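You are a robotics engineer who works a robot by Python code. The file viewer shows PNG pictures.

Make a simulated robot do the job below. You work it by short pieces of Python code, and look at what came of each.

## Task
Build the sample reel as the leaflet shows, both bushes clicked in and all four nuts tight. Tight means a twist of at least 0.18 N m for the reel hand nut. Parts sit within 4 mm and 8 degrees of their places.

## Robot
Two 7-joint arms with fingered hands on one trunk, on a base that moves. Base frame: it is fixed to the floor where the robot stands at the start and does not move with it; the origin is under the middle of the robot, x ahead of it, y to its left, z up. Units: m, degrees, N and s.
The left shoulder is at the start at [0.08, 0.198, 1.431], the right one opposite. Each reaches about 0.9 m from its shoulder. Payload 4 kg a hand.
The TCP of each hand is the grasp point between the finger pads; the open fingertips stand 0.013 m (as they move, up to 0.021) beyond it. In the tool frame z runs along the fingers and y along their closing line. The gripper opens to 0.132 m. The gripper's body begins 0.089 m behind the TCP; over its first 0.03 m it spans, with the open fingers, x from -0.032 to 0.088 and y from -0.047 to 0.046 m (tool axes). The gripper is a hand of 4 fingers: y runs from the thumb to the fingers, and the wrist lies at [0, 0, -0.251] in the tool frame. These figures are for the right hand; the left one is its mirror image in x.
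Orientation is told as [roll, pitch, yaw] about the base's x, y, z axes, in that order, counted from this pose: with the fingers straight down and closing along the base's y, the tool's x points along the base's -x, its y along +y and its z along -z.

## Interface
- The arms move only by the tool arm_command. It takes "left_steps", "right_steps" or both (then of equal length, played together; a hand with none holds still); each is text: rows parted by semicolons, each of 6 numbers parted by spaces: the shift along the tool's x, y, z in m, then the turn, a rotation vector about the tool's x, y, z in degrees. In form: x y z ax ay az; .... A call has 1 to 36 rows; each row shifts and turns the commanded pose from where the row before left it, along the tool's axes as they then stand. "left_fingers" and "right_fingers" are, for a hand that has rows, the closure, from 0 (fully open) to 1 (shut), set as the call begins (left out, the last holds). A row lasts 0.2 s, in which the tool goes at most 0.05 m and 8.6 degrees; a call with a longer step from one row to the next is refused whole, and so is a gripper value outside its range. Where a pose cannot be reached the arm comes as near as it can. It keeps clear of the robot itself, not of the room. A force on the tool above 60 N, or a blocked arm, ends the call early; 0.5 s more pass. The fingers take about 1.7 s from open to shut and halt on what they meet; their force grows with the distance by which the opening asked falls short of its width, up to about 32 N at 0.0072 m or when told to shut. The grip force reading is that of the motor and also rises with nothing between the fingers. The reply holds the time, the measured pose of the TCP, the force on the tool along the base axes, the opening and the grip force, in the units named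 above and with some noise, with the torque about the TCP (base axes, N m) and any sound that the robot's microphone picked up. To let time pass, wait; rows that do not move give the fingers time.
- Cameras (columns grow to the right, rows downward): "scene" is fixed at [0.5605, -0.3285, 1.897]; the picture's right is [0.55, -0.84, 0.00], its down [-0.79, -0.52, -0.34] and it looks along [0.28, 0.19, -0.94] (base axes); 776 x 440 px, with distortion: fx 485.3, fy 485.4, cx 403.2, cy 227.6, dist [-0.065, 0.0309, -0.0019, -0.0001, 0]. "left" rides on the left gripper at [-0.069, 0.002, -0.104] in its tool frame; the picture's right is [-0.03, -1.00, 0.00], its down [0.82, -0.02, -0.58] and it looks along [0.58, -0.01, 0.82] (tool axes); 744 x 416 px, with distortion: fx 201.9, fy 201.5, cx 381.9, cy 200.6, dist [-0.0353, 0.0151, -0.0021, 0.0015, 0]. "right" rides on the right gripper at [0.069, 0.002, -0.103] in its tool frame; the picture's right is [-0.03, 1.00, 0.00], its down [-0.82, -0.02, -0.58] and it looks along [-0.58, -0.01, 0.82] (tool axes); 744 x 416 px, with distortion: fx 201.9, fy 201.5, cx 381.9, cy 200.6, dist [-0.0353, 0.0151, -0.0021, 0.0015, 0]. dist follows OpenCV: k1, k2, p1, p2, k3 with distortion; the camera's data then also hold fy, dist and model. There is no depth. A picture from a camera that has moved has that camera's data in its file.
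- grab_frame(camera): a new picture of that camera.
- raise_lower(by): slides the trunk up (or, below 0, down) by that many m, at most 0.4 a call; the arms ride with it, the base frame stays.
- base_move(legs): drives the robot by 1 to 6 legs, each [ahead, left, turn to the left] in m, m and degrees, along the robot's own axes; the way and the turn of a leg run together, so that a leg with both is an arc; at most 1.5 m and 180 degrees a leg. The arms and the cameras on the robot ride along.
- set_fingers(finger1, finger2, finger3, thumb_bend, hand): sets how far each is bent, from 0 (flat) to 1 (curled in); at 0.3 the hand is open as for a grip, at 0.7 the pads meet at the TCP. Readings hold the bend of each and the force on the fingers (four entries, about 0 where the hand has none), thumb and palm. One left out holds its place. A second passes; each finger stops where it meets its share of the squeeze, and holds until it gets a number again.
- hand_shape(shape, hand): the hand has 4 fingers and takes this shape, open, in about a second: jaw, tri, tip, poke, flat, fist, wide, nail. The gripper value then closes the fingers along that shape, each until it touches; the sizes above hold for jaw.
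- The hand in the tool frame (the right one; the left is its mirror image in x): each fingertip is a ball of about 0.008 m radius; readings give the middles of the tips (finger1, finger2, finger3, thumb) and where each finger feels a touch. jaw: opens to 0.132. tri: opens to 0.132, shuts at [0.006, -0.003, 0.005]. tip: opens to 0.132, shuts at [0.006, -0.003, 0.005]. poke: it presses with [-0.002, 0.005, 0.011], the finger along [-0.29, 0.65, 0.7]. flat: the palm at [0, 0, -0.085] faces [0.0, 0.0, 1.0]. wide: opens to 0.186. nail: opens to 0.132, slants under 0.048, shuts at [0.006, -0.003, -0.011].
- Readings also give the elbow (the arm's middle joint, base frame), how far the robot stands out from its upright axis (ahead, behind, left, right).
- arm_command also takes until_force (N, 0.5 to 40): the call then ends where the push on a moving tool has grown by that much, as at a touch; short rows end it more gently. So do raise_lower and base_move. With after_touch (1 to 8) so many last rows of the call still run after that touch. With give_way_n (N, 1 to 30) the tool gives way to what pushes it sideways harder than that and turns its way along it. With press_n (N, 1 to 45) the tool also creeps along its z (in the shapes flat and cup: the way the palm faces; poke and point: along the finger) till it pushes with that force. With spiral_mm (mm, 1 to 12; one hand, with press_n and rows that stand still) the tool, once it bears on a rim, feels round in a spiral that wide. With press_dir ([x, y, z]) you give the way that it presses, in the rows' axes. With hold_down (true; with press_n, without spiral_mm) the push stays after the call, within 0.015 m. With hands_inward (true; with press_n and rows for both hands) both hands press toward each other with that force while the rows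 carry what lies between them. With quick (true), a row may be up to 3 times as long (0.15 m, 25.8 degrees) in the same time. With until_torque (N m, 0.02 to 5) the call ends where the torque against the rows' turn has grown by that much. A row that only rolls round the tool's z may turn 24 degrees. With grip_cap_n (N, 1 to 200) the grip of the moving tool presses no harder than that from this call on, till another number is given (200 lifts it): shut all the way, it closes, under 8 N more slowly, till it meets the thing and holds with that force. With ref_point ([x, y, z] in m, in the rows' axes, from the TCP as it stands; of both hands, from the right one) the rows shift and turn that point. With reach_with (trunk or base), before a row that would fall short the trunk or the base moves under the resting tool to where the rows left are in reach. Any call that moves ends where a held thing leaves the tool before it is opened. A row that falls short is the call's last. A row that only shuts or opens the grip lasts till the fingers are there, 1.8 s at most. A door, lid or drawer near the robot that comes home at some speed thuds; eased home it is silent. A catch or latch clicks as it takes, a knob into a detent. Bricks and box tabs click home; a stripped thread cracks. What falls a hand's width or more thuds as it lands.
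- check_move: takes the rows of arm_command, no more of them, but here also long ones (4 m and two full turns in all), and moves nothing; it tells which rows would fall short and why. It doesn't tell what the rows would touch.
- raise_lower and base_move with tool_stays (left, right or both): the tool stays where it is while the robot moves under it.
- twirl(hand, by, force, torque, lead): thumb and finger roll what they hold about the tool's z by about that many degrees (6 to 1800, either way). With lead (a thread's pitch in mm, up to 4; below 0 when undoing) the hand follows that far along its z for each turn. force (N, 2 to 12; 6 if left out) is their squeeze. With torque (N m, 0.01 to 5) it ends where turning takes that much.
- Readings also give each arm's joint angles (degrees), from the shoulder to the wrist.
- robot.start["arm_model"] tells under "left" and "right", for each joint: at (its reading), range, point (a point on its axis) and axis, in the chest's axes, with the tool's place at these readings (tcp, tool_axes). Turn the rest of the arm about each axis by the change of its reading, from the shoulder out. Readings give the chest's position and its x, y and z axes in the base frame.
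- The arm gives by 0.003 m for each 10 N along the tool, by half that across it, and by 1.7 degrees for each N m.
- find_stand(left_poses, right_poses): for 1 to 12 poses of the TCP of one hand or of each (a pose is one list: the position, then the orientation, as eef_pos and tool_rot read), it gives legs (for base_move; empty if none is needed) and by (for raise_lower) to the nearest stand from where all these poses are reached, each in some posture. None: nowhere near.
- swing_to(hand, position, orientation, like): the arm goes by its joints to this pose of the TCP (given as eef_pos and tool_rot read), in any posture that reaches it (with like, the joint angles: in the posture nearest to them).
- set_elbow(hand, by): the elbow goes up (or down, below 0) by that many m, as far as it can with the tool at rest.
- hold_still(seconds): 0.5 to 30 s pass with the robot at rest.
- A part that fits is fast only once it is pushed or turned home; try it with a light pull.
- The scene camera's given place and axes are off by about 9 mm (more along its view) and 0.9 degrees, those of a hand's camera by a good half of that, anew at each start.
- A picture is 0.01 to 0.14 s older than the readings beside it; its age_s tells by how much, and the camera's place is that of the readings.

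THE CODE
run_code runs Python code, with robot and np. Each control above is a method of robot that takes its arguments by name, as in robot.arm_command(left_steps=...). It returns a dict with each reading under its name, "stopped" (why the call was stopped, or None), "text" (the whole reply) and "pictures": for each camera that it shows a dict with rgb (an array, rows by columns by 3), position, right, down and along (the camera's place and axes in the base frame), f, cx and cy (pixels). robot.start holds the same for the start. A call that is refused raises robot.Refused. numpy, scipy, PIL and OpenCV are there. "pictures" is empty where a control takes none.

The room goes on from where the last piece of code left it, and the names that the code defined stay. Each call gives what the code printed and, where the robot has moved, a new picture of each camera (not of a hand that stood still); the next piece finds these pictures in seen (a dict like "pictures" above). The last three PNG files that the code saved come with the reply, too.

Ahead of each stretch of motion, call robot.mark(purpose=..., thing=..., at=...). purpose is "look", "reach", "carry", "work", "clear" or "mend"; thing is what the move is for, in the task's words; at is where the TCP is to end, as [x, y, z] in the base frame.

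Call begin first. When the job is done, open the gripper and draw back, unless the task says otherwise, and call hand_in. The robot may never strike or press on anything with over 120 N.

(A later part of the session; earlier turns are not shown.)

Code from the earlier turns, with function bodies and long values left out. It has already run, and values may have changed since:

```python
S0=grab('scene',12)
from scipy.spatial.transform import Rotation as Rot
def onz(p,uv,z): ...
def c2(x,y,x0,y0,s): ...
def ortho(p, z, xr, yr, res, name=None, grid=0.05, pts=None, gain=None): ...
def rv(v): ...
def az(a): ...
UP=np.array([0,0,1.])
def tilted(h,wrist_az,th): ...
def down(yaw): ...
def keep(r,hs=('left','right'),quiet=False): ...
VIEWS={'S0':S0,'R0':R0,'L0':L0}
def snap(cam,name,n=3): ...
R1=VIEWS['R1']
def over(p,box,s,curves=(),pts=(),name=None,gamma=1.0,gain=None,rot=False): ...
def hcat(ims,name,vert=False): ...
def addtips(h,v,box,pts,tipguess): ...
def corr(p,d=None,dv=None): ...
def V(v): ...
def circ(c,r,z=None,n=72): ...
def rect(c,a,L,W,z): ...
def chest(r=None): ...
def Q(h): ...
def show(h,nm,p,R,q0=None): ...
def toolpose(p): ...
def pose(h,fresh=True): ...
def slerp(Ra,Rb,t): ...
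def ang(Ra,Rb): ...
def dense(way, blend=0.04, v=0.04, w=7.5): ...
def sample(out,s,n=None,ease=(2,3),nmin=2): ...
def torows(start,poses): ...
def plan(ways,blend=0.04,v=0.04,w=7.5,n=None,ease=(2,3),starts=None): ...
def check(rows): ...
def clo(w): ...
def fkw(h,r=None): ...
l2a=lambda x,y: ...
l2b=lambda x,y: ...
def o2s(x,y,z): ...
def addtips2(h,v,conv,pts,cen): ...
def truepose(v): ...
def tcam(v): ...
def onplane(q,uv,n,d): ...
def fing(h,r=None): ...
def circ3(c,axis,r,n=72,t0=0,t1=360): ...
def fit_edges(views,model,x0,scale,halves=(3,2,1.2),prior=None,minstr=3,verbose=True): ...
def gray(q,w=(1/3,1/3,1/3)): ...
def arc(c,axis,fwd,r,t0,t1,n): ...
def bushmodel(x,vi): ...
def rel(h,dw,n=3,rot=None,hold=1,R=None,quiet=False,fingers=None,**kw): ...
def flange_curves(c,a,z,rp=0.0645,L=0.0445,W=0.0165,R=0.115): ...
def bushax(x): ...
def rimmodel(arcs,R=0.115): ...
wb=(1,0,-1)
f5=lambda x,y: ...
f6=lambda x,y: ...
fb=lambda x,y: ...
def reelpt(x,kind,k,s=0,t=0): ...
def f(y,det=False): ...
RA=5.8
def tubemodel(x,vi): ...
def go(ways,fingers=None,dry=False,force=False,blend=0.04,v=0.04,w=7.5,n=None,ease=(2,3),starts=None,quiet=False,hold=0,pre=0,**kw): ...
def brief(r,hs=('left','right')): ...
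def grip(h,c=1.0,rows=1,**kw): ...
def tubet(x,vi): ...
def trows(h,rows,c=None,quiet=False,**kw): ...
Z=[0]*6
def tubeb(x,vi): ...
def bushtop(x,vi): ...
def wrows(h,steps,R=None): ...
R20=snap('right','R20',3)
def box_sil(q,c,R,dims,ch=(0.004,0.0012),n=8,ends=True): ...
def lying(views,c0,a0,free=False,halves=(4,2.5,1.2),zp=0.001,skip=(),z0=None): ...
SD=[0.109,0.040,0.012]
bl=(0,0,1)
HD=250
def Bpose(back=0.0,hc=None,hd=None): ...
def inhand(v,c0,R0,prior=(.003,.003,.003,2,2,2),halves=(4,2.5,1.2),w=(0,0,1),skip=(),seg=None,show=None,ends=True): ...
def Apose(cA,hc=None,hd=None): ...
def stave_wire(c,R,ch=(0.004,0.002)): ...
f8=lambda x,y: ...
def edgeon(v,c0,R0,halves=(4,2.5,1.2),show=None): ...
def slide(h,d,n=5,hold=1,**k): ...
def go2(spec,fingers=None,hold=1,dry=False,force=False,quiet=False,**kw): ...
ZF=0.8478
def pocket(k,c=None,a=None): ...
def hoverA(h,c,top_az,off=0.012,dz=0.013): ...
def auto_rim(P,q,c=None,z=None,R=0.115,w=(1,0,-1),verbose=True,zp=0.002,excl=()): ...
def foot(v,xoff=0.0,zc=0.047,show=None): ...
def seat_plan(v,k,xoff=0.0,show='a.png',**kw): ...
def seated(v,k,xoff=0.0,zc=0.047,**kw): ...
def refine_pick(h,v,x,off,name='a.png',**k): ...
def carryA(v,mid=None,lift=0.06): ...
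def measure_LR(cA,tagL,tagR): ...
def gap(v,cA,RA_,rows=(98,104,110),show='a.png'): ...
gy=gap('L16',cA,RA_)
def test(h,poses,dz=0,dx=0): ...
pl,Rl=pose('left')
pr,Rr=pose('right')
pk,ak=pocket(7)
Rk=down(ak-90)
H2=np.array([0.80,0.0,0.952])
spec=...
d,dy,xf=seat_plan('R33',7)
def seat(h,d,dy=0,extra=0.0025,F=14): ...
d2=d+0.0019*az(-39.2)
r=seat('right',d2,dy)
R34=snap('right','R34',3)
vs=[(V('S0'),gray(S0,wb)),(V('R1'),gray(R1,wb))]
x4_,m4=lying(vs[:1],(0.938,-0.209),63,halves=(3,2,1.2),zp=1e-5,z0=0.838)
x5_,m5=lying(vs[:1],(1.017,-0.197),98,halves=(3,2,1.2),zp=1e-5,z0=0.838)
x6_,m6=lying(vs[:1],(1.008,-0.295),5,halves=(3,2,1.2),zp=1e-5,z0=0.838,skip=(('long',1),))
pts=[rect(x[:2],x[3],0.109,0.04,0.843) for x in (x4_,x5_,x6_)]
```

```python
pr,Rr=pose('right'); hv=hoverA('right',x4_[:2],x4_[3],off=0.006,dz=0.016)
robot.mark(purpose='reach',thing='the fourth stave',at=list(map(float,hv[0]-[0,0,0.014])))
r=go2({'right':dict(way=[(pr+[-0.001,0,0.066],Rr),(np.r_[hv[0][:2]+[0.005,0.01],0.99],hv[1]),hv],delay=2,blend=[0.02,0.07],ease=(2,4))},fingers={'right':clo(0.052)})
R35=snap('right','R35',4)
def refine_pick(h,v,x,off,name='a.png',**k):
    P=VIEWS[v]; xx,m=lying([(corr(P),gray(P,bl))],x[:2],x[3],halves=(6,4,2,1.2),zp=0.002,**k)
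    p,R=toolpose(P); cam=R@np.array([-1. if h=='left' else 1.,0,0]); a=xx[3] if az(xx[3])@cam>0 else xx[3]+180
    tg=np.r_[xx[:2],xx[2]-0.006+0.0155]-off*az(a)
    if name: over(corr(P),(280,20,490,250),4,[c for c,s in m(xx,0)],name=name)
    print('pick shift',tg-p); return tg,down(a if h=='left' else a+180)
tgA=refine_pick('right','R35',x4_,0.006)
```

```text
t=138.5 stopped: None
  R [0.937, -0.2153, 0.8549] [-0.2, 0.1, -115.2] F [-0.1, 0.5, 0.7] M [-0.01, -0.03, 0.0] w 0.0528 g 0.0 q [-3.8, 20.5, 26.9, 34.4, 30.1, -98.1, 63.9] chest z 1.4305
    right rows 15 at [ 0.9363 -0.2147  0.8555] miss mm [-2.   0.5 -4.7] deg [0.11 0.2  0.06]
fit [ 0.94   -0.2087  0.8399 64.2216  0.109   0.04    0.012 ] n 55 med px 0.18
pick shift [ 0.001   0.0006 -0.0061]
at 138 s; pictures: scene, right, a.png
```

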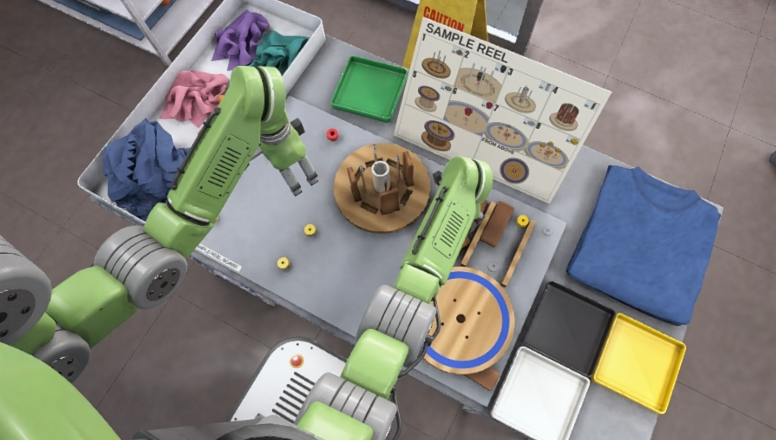

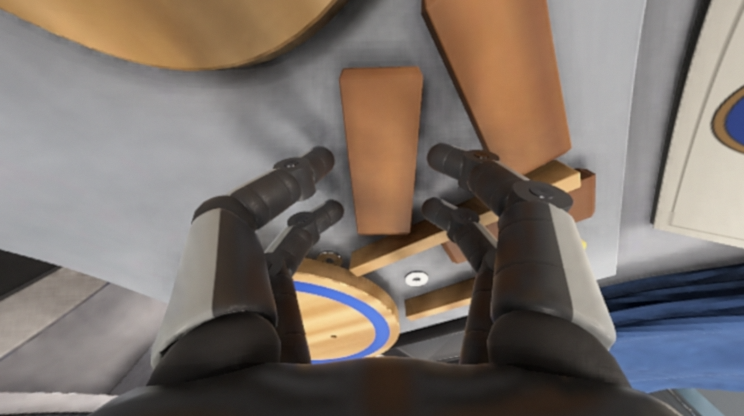

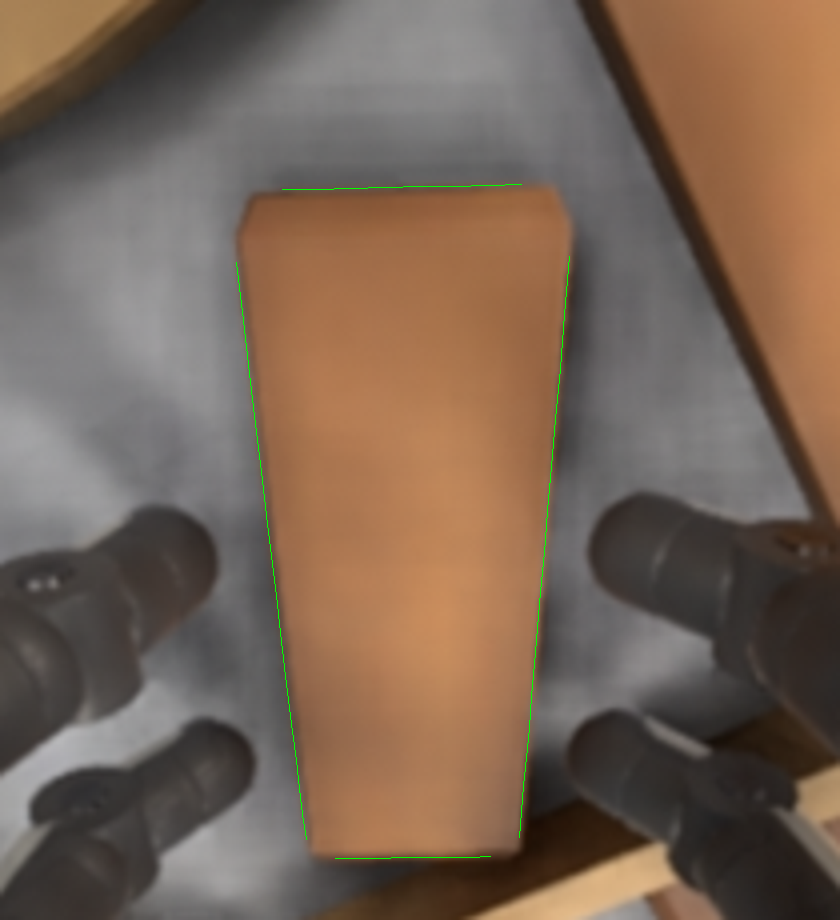

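```python
def touch_and_close(h,tg,extra=0.005,cap=12,rows=7):
    p0,R=pose(h); d=tg[0]-p0; tot=-d[2]+extra; n=max(3,int(np.ceil(tot/0.003)))
    rw=wrows(h,[[d[0]/2,d[1]/2,-tot/n]]*2+[[0,0,-tot/n]]*(n-2),R); dyaw=np.degrees(Rot.from_matrix(R.T@tg[1]).as_rotvec())
    for k in (0,1): rw[k][3:]=dyaw/2
    r=trows(h,rw,until_force=2.5); print('moved',pose(h)[0]-p0)
    return trows(h,[Z]*rows,c=1.0,grip_cap_n=cap)
r=touch_and_close('right',tgA)
R36=snap('right','R36',3)
cA,RA_=inhand('R36',[0.006,0,0.008],np.eye(3),prior=(.003,.003,.002,.3,.5,2),show=((280,20,490,260),4,'a.png'))
```

```text
t=140.0 stopped: stopped in row 4 (right hand): the force on the tool changed by as much as was asked; the commanded pose now lies on the row's line, as far along as the tool got
  R [0.9381, -0.2139, 0.8466] [0.2, -0.3, -115.7] F [0.1, 0.4, 0.6] M [0.0, -0.01, -0.01] w 0.0531 g 0.1 q [-4.1, 22.0, 25.0, 33.3, 28.7, -95.8, 63.8] chest z 1.4305
  * stopped in row 4 (right hand) : the force on the tool changed by as much as was asked; the commanded pose now lies on the row's line, as far along as the tool got
moved [ 0.0016  0.0019 -0.0075]
t=142.4 stopped: None
  R [0.9379, -0.2144, 0.8465] [0.2, -0.3, -115.7] F [0.6, -0.2, -0.2] M [-0.01, -0.01, 0.02] w 0.0369 g 12.5 q [-4.1, 21.9, 25.0, 33.3, 28.7, -95.8, 63.8] chest z 1.4305
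  * right_mean force : [0.21, 0.04, 0.05]
  * right_touch : [[0.0177, 0.0204, 0.0054], [-0.0181, 0.0194, 0.0054], [-0.0179, -0.0199, 0.0051], [0.0193, -0.0199, 0.0045]]
  tips [[0.0182, 0.025, 0.0053], [-0.0186, 0.0252, 0.0049], [-0.0177, -0.0247, 0.0055], [0.0193, -0.0249, 0.0051]] bend [0.6, 0.6, 0.6, 0.58] ff [10.1, 9.7, 10.5, 0.0, 9.4, 0.0]
fit [ 0.0057  0.0001  0.0078 -0.0872  0.0847 -0.6928] n 54 med px 0.17
at 142 s; pictures: scene, right, a.png
```

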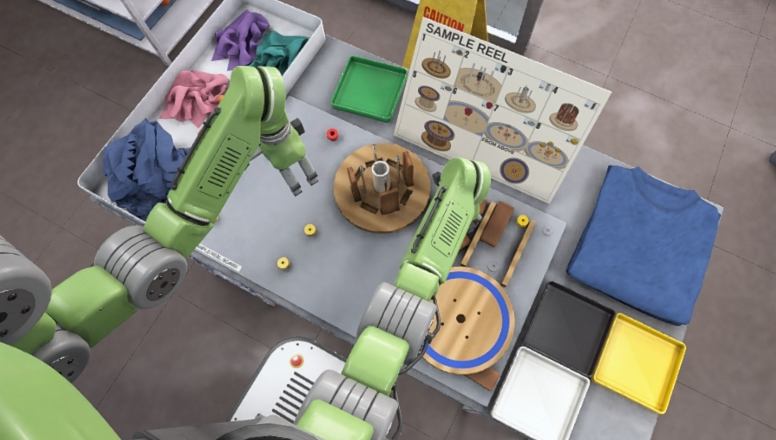

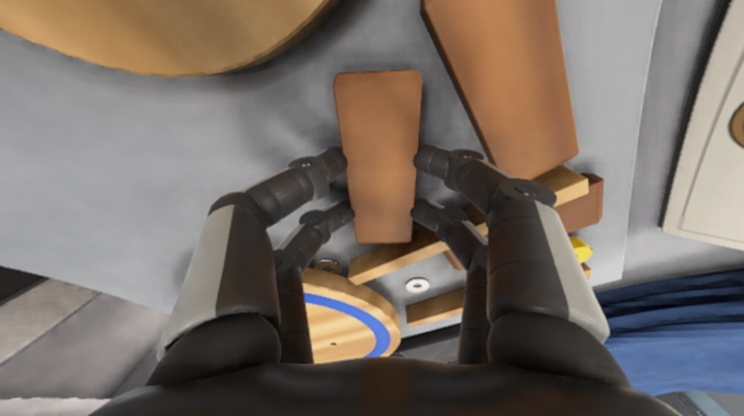

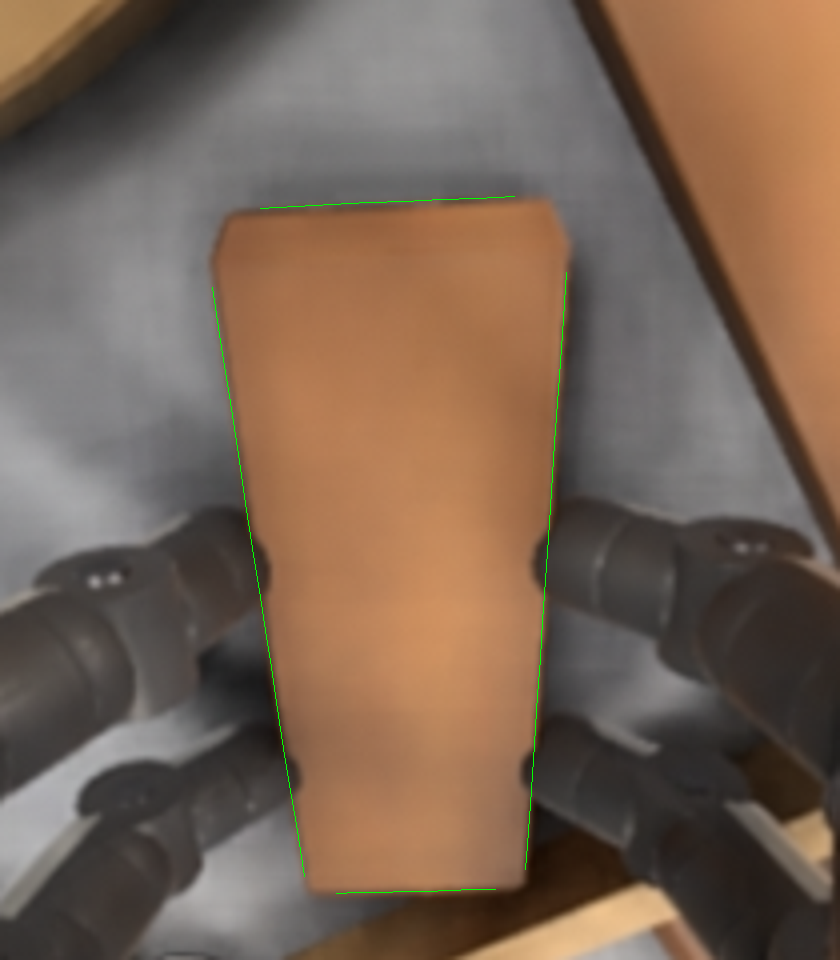

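```python
def Apose2(cA,RA_,hc=None):
    hc=H2 if hc is None else hc; yawin=np.degrees(np.arctan2(RA_[1,0],RA_[0,0]))
    R=tilted('right',HD,90)@rv([0,0,-yawin]); return hc-R@cA,R
def measure_RL(cA,tagR,tagL,show='a.png'):
    PR=snap('right',tagR,3); PL=snap('left',tagL,3)
    cA,RA_=inhand(tagR,cA,np.eye(3),prior=(.002,.002,.001,.3,.3,2),halves=(2.5,1.2))
    pA,RAw=toolpose(PR); pB,RBw=toolpose(PL); cw=pA+RAw@cA; RB=RBw.T@RAw@RA_; c0=RBw.T@(cw-pB)
    cB=edgeon(tagL,c0,RB,halves=(5,3,1.2)); print('by readings',c0,'by B camera',cB,'angles',np.round(np.degrees([RB[0,0],RB[1,0],RB[1,1]]),2))
    hcat([over(tcam(tagR),(310,0,450,100),6.4,stave_wire(cA,RA_)),over(tcam(tagL),(355,100,415,200),6.4,stave_wire(cB,RB))],show)
    return cA,RA_,c0,cB,RB
pa,Ra=Apose2(cA,RA_); pr,Rr=pose('right')
robot.mark(purpose='carry',thing='the fourth stave, to the left hand',at=list(map(float,pa)))
r=go2({'right':dict(way=[(pr+[0,0,0.06],Rr),((0.81,-0.17,0.945),slerp(Rr,Ra,0.75)),(pa,Ra)],blend=[0.03,0.06],ease=(3,4)),
       'left':dict(way=[(H2+[0,0,0.0855],down(160))],delay=8,v=0.025)},fingers={'left':clo(0.028)})
cA,RA_,c0,cB,RB=measure_RL(cA,'R37','L17')
```

```text
t=147.2 stopped: None
  R [0.7948, -0.0076, 0.9477] [-85.4, 89.2, 164.8] F [0.9, -0.7, -0.2] M [0.03, 0.01, 0.0] w 0.0369 g 12.5 q [-4.8, -16.3, 25.8, 55.4, 124.4, -75.0, -6.7] chest z 1.4315
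  L [0.8004, -0.0004, 1.0416] [-0.2, -0.1, 159.6] F [0.0, 0.0, 0.5] M [0.0, -0.03, -0.01] w 0.0275 g 0.0 q [-19.5, -16.5, 73.5, 55.8, 119.4, 148.2, 23.9] chest z 1.4315
  * right_touch : [[0.0186, 0.0187, 0.0043], [-0.0186, 0.0206, 0.0054], [-0.0176, -0.0202, 0.0052], [0.0194, -0.0209, 0.0052]]
    right rows 19 at [ 0.7951 -0.0089  0.9475] miss mm [-2.1 -1.6  1.2] deg [-0.1   0.17  0.35]
    left rows 19 at [0.8003 0.     1.0405] miss mm [0.3 0.  3. ] deg [ 0.21  0.04 -0.21]
fit [ 0.0053  0.0001  0.0088 -0.0121 -0.2999 -0.8563] n 52 med px 0.13
fit [-0.0008  0.0017  0.0881] n 30 med px 0.13
by readings [-0.0016  0.0016  0.0877] by B camera [-0.0008  0.0017  0.0881] angles [-0.15 -0.64 -0.56]
at 147 s; pictures: scene, right, left, a.png
```

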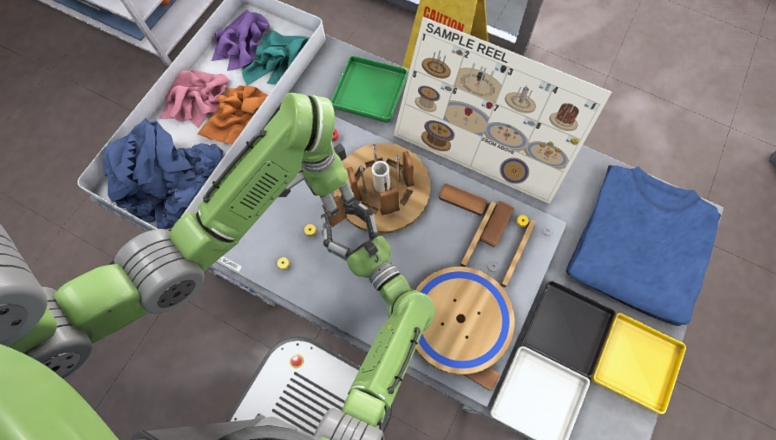

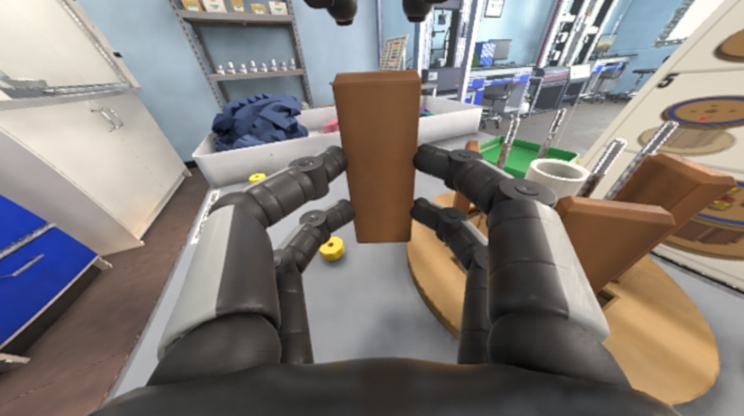

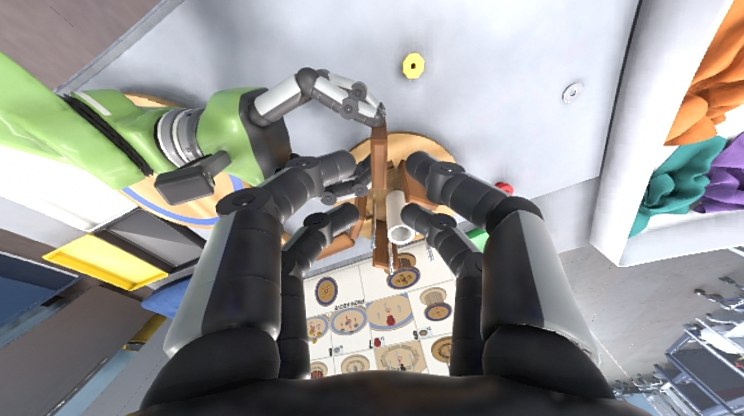

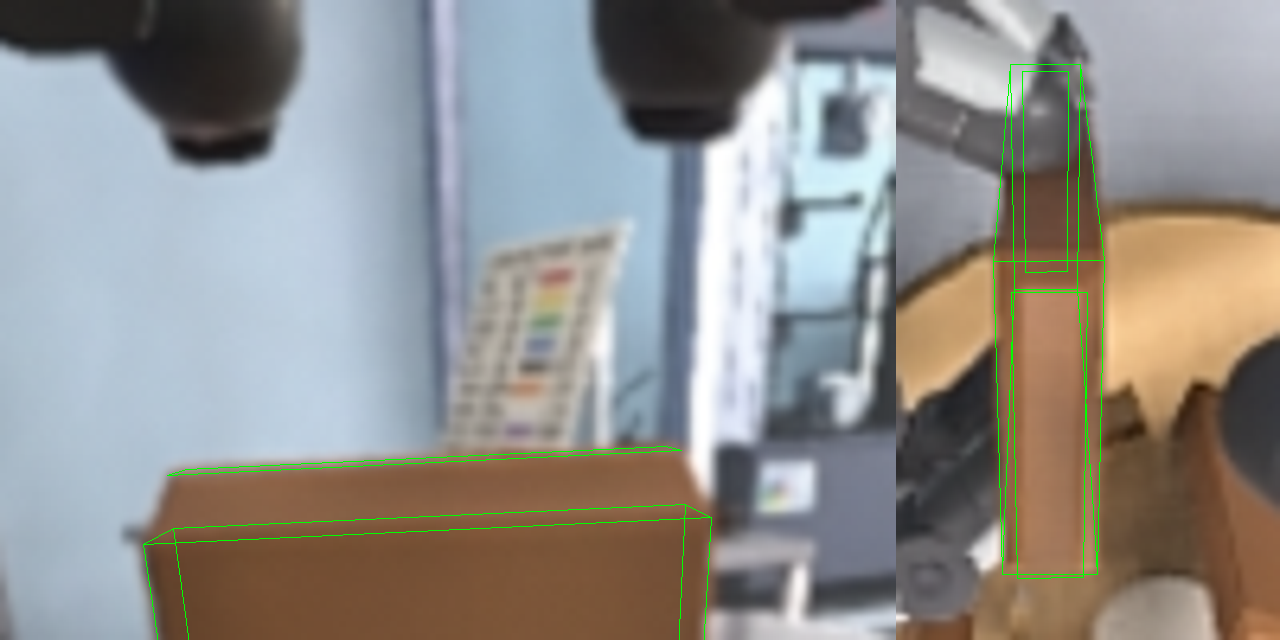

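```python
def nails(v,uvs,cA,RA_,RB,dz=0.025):
    X=onz(tcam(v),np.array(uvs),cA[2]+dz); m=RA_.T@(X.mean(0)-cA); print('nails in stave frame',m,'spacing',np.linalg.norm(X[0]-X[1]))
    return -m[1]*RB[0,1],abs(m[0])+0.0134
f=lambda x,y:c2(x,y,310,0,6.4)
xb_,zb_=nails('R37',[f(220,148),f(682,124)],cA,RA_,RB); print(xb_,zb_,RB)
robot.mark(purpose='reach',thing="the fourth stave's top",at=list(map(float,H2+[0,0,0.047])))
r=slide('left',[xb_,cB[1]+0.0003,0.5*(zb_+cB[2])-0.047])
R38=snap('right','R38',3); L18=snap('left','L18',2)
cB=edgeon('L18',np.array([0,0,0.047]),RB,halves=(3,2,1.2))
gy=gap('R38',cA,RA_,rows=(104,110,116)); print('x shift',-gy*RB[0,1])
```

```text
nails in stave frame [0.0753 0.0027 0.0246] spacing 0.0366029716301007
-0.00265906986012492 0.08865811218395753 [[-0.0025  0.9999 -0.0097]
 [-0.0111 -0.0097 -0.9999]
 [-0.9999 -0.0024  0.0112]]
t=148.7 stopped: None
  L [0.7964, -0.0023, 0.9994] [-0.2, -0.1, 159.5] F [-0.1, -0.8, 0.3] M [-0.02, -0.01, 0.02] w 0.0275 g 0.0 q [-19.8, -15.3, 64.0, 60.5, 125.3, 140.6, 30.1] chest z 1.4315
fit [ 0.0037 -0.0006  0.0481] n 32 med px 0.15
gap offset, width [[-0.001, 0.0242], [-0.0006, 0.0233], [-0.0007, 0.0237]]
x shift 0.0006559855770240838
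at 149 s; pictures: scene, left, a.png
```

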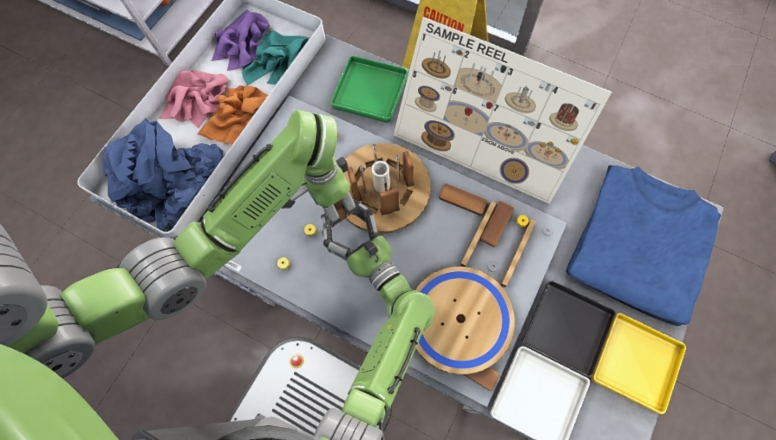

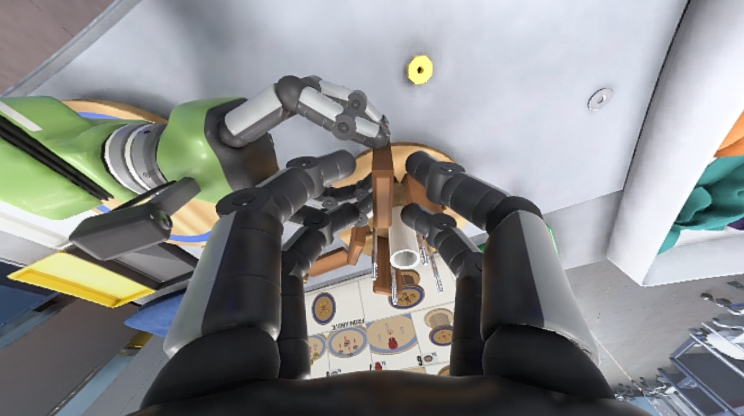

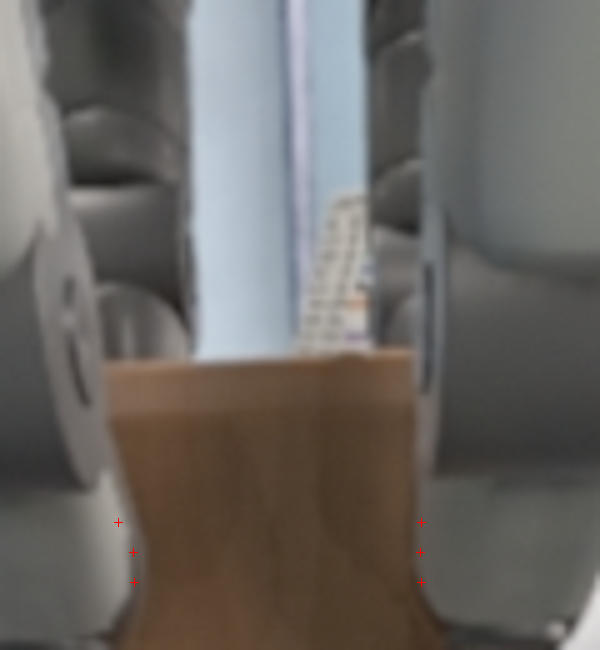

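```python
r=trows('left',[[0.0006,-0.0006,0,0,0,0]]+[Z]*5,c=1.0,grip_cap_n=12)
q=V('S0'); lf=lambda x,y:c2(x,y,385,10,7)
BL,BR,TL,TR=lf(62,880),lf(1148,1360),lf(268,50),lf(1588,574)
for zb in (0.828,0.835):
    a,b=onz(q,BL,zb),onz(q,BR,zb); Lb=np.linalg.norm(a-b)
    for z in np.arange(0.95,1.2,0.002):
        if np.linalg.norm(onz(q,TL,z)-onz(q,TR,z))<Lb: break
    print(a,b,Lb,onz(q,TL,z),onz(q,TR,z))
```

```text
t=150.7 stopped: None
  L [0.7988, -0.0018, 0.9998] [-0.2, -0.1, 159.5] F [0.4, 2.6, 0.7] M [0.05, -0.01, -0.02] w 0.008 g 12.0 q [-19.7, -15.2, 64.0, 60.5, 125.3, 140.6, 29.9] chest z 1.4315
  * left_mean force : [0.88, 1.16, 0.11]
  * left_touch : [[-0.0191, 0.0064, 0.0041], [0.0179, 0.0057, 0.005], [0.0193, -0.0058, 0.0046], [-0.0173, -0.0051, 0.0057]]
  tips [[-0.0174, 0.0122, 0.0035], [0.0185, 0.0115, 0.0049], [0.0182, -0.0111, 0.0051], [-0.0177, -0.0104, 0.0047]] bend [0.68, 0.68, 0.68, 0.68] ff [9.8, 11.0, 10.7, 0.0, 12.0, 0.0]
[1.0765 0.0386 0.828 ] [ 1.125  -0.3758  0.828 ] 0.4172019990835533 [1.2228 0.0555 1.092 ] [ 1.2722 -0.3586  1.092 ]
[1.0731 0.0362 0.835 ] [ 1.1213 -0.3755  0.835 ] 0.41447253614406543 [1.2179 0.0527 1.098 ] [ 1.2669 -0.3584  1.098 ]
at 151 s; pictures: scene, right, left
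```

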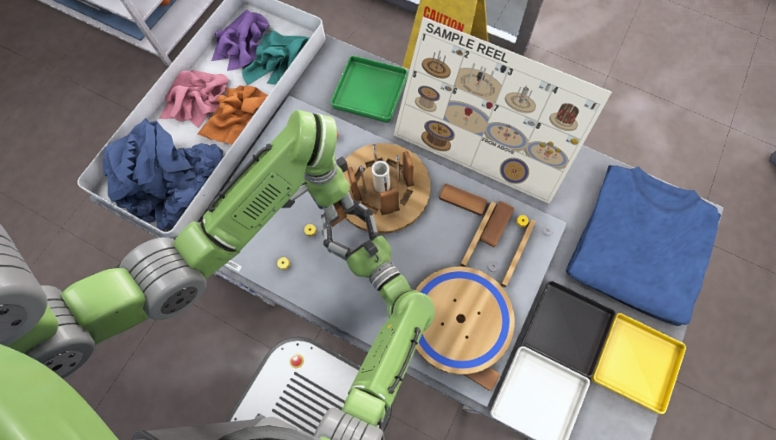

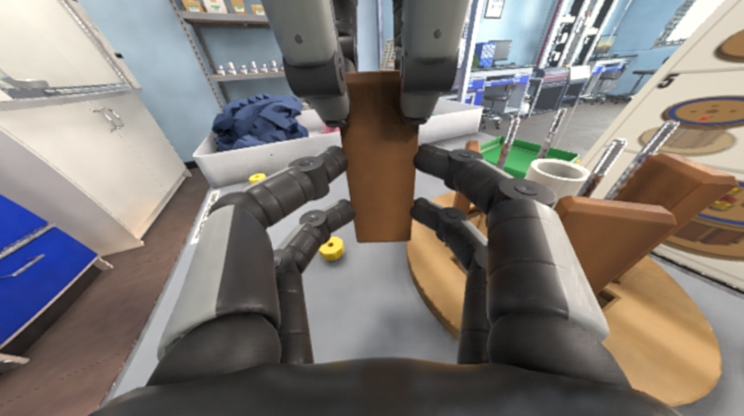

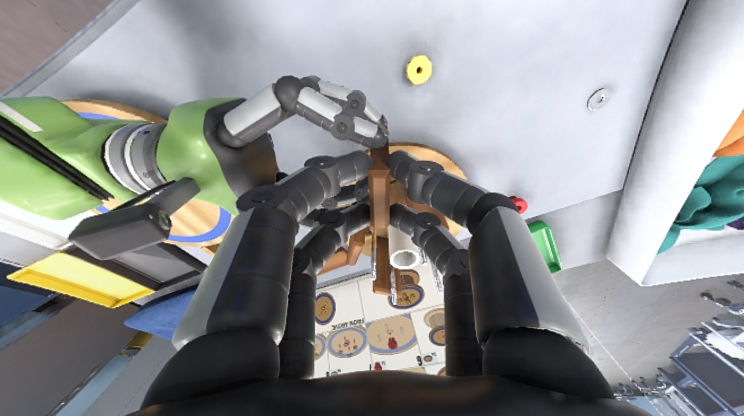

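```python
pl,Rl=pose('left'); pr,Rr=pose('right')
pk,ak=pocket(1); Rk=down(ak+90); hv=hoverA('right',x5_[:2],x5_[3],off=0.010,dz=0.017)
spec={'right':dict(way=[(pr+0.05*az(250),Rr),((0.87,-0.20,0.965),slerp(Rr,hv[1],0.6)),(hv[0]+[0,0,0.085],hv[1])],delay=2,blend=[0.02,0.06],ease=(2,3)),
      'left':dict(way=[((0.84,0.10,1.008),down(150)),((0.96,0.11,1.008),Rk),(pk+0.015*az(ak)+[0,0,1.005],Rk),(pk+[0,0,0.997],Rk),(pk+[0,0,ZF+0.1015+0.012],Rk)],delay=4,blend=[0.05,0.05,0.02,0.01],v=0.032,ease=(2,4))}
robot.mark(purpose='carry',thing='the fourth stave, to its pocket',at=list(map(float,pk+[0,0,ZF+0.0935])))
r=go2(spec,fingers={'right':clo(0.053)}); fing('left')
L19=snap('left','L19',3)
d,dy,xf=seat_plan('L19',1)
```

```text
t=156.8 stopped: None
  R [1.0225, -0.2079, 0.9438] [0.3, 0.1, -80.8] F [0.2, -0.4, -0.8] M [0.02, 0.0, 0.01] w 0.0524 g 0.0 q [-3.4, 46.7, 13.3, 24.4, 31.5, -101.2, 30.4] chest z 1.4302
  L [0.9808, 0.0305, 0.9626] [0.1, 0.3, 141.1] F [-0.1, -0.2, -0.1] M [0.03, -0.05, -0.01] w 0.0076 g 12.0 q [-11.8, 39.5, 21.5, 29.1, 145.2, 109.0, 22.9] chest z 1.4302
  * left_touch : [[-0.0189, 0.0072, 0.0037], [0.018, 0.0057, 0.0053], [0.0198, -0.0062, 0.0052], [-0.0176, -0.0045, 0.0048]]
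    right rows 20 at [ 1.0215 -0.2074  0.9458] miss mm [ 1.5 -0.1 -0.4] deg [ 0.11 -0.34 -0.49]
    left rows 20 at [0.9795 0.0312 0.9614] miss mm [-0.2  0.9  0.1] deg [-0.33 -0.18  0.29]
  tips [[-0.0178, 0.0114, 0.0043], [0.0185, 0.0115, 0.0049], [0.0182, -0.0111, 0.0051], [-0.0177, -0.0104, 0.0047]] bend [0.68, 0.68, 0.68, 0.68] ff [11.1, 11.2, 10.9, 0.0, 11.4, 0.0]
arcs [(np.float64(42.5), np.float64(105.0)), (np.float64(200.0), np.float64(222.5))]
fit [ 0.9369 -0.0189  0.8452  0.115 ] n 31 med px 0.07
fit [0.0008 0.001 ] n 32 med px 0.11
foot in tool [0.0008 0.001  0.1015] to pocket mouth [-0.0022  0.0015 -0.0148] dyaw -0.29
at 157 s; pictures: scene, right, left, a.png
```

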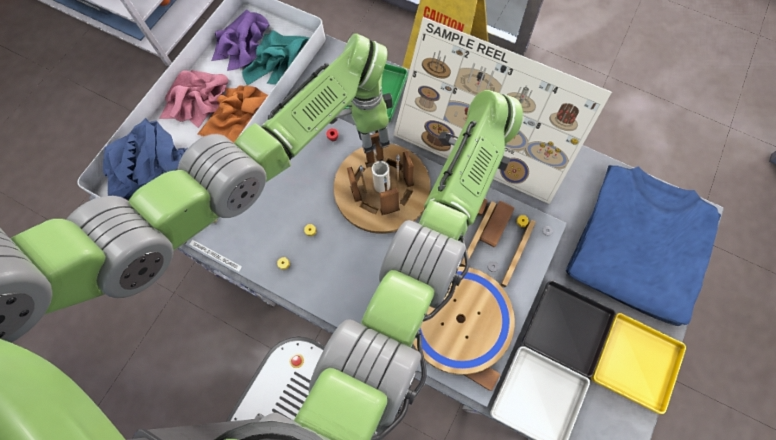

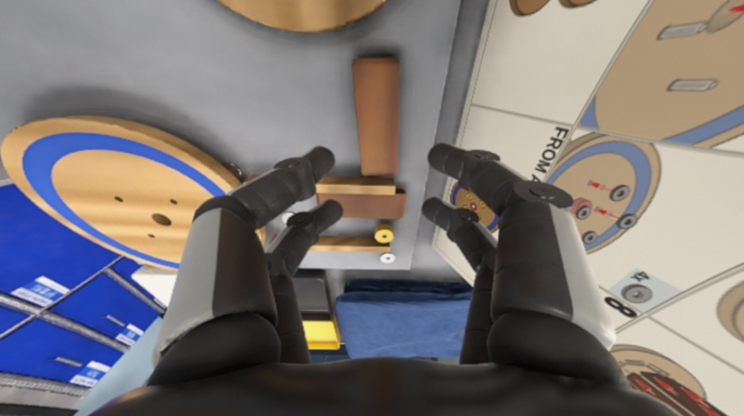

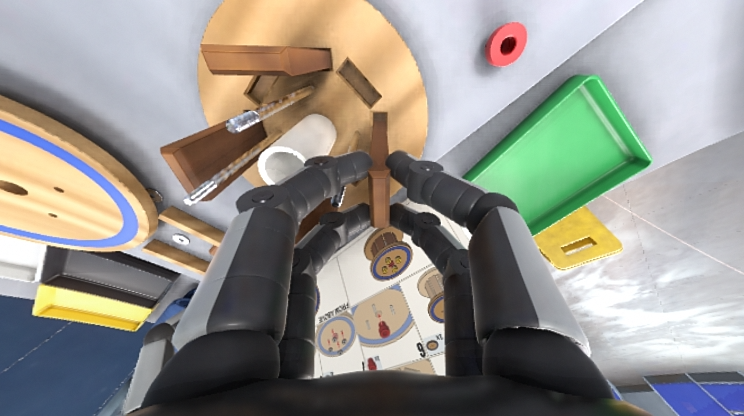

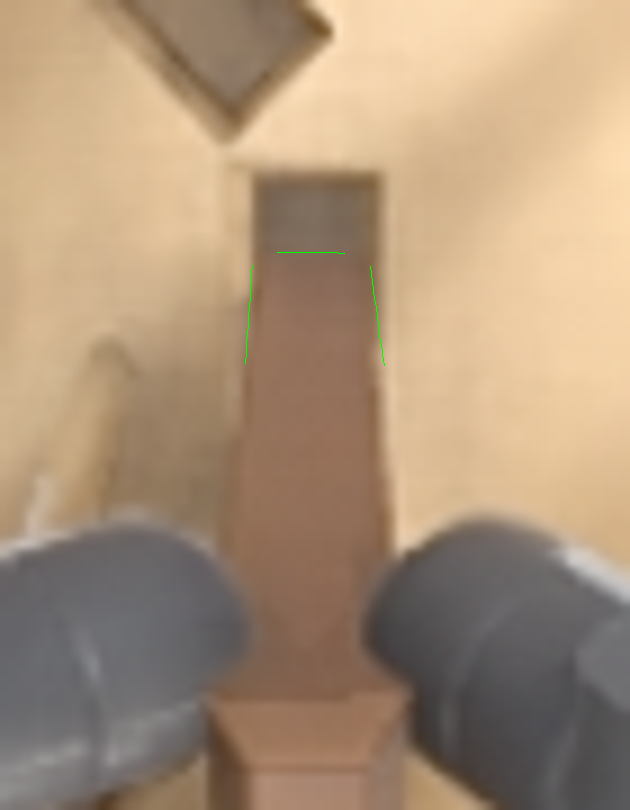

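```python
robot.mark(purpose='work',thing='the fourth stave, pressed into its pocket',at=list(map(float,pk+[0,0,ZF+0.0935])))
r=seat('left',d,dy,extra=0.002)
L20=snap('left','L20',3); e=seated('L20',1)
xf=auto_rim(L20,corr(L20),verbose=False)
def standing(xf,ks,a=None):
    cs=[]
    for k in ks:
        pk,ak=pocket(k,xf[:2],a); cs+=stave_wire(pk+[0,0,xf[2]-0.008+SD[0]/2],np.array([UP,az(ak+90),-az(ak)]).T)
    return cs
over(corr(L20),(110,10,450,240),4.5,standing(xf,[1,3,5])+flange_curves(xf[:2],RA,xf[2],L=0.0438)[:1],name='a.png');
```

```text
t=158.6 stopped: None
  L [0.9778, 0.0331, 0.9409] [0.1, 0.4, 140.4] F [0.0, 0.1, 3.7] M [0.0, 0.02, -0.01] w 0.0077 g 11.6 q [-11.7, 41.1, 17.3, 28.3, 147.5, 104.2, 24.6] chest z 1.4311
  * left_touch : [[-0.0182, 0.0067, 0.0042], [0.0179, 0.006, 0.005], [0.0177, -0.0056, 0.0052], [-0.0184, -0.0053, 0.0048]]
moved [-0.0012  0.0022 -0.0224] depth in pocket 0.0077
flange [ 0.9383 -0.0175  0.8444] stave top rel pocket mouth [-0.0007  0.0012  0.1021]
at 159 s; pictures: scene, left, a.png
```

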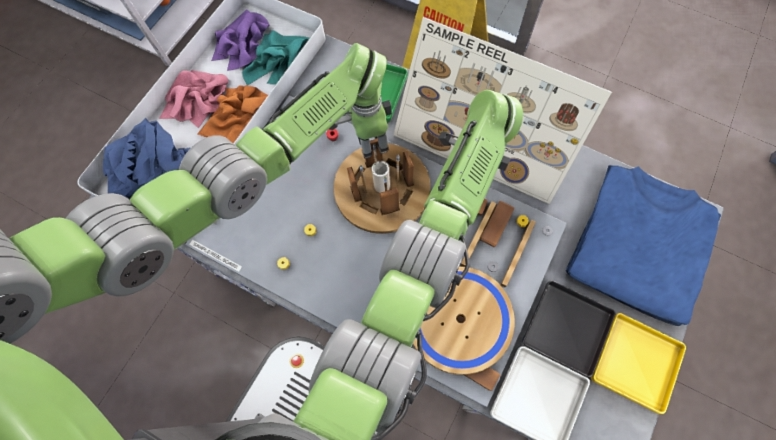

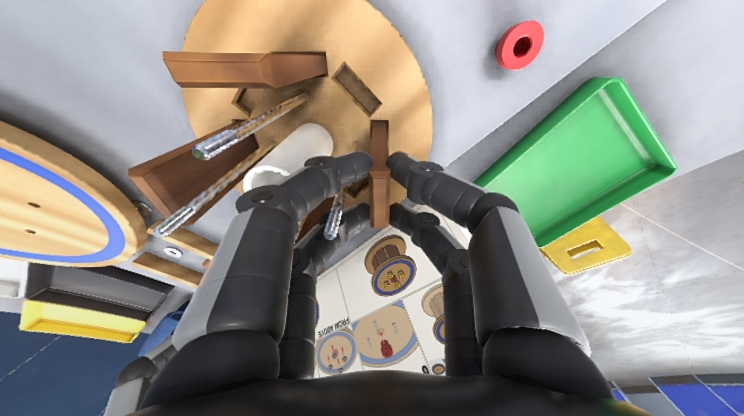

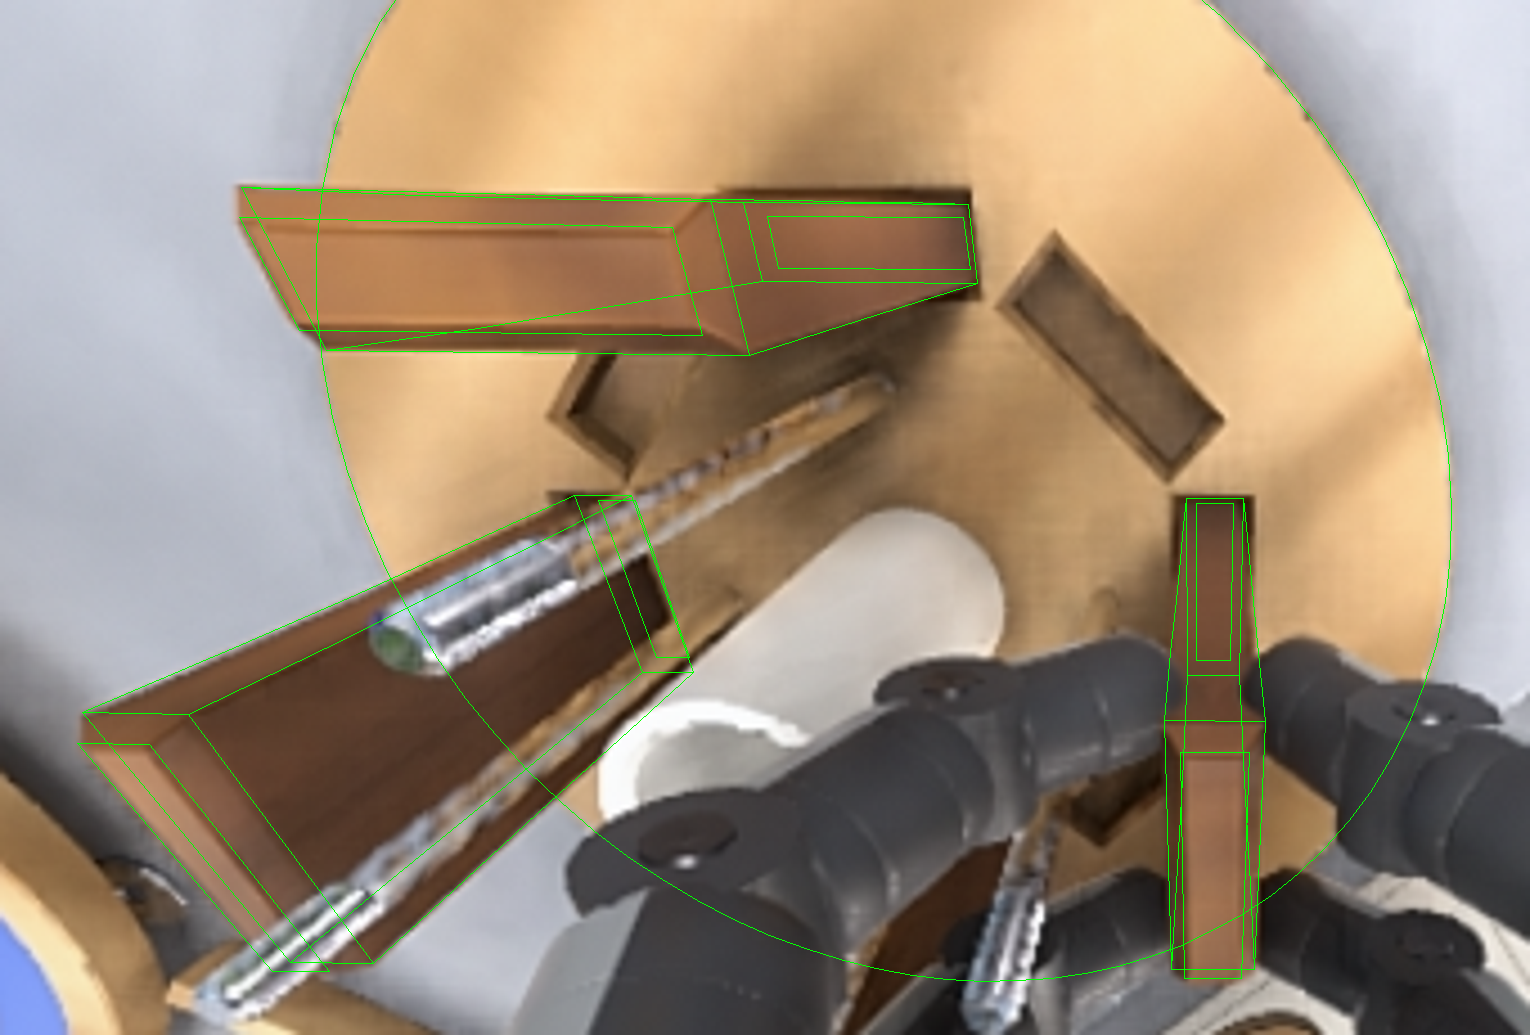

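```python
def B2pose(back=0.038): 
    R=down(160); return H2+[0,0,0.0475+back]-R@np.array([0.018,0,0]),R
pl,Rl=pose('left')
robot.mark(purpose='clear',thing='the fourth stave',at=list(map(float,B2pose()[0])))
r=go2({'left':dict(way=[(pl+[0,0,0.07],Rl),((0.88,0.03,1.035),down(152)),B2pose()],delay=2,blend=[0.02,0.04])},fingers={'left':clo(0.028)})
R39=snap('right','R39',3)
xx,m=lying([(corr(R39),gray(R39,bl))],x5_[:2],x5_[3],halves=(4,2,1.2),zp=0.001)
p,R=toolpose(R39); print('TCP',p,'stave',xx[:3],'offset along/across',(xx[:3]-p)@az(xx[3]),(xx[:3]-p)@az(xx[3]+90))
robot.mark(purpose='reach',thing='the fifth stave',at=list(map(float,hv[0]-[0,0,0.014])))
r=keep(robot.raise_lower(by=-0.083,tool_stays='left'))
R40=snap('right','R40',3); print(pose('left')[0]-B2pose()[0])
tgA=refine_pick('right','R40',x5_,0.010)
```

```text
t=163.7 stopped: None
  L [0.7842, 0.0066, 1.0345] [0.0, 0.2, 159.6] F [-0.6, -0.7, -0.7] M [0.0, -0.01, 0.01] w 0.0288 g 0.0 q [-19.1, -20.0, 70.9, 63.4, 117.0, 151.3, 21.0] chest z 1.431
    left rows 13 at [0.7829 0.0076 1.0361] miss mm [-0.1  1.4 -1.4] deg [-0.07 -0.17 -0.24]
fit [ 1.0157 -0.1962  0.8409 99.318   0.109   0.04    0.012 ] n 54 med px 0.11
TCP [ 1.0202 -0.2074  0.9466] stave [ 1.0157 -0.1962  0.8409] offset along/across 0.01177806074699333 0.0026187350664992953
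t=166.1 stopped: None
  L [0.7844, 0.0067, 1.0346] [0.0, 0.1, 159.6] F [0.3, -0.1, 0.4] M [0.01, -0.03, 0.0] w 0.0288 g 0.0 q [-19.1, -23.4, 92.2, 49.5, 105.9, 163.7, 9.8] chest z 1.3582
  R [1.0225, -0.207, 0.8616] [0.3, 0.2, -80.8] F [-0.3, 0.3, 0.5] M [0.03, 0.0, -0.04] w 0.0524 g 0.1 q [-3.4, 50.6, 3.7, 30.1, 31.5, -101.2, 30.3] chest z 1.3582
[ 0.      0.0015 -0.0014]
fit [ 1.0171 -0.1971  0.8398 99.456   0.109   0.04    0.012 ] n 55 med px 0.16
pick shift [-0.0025  0.0014 -0.0145]
at 166 s; pictures: scene, right, left, a.png
```

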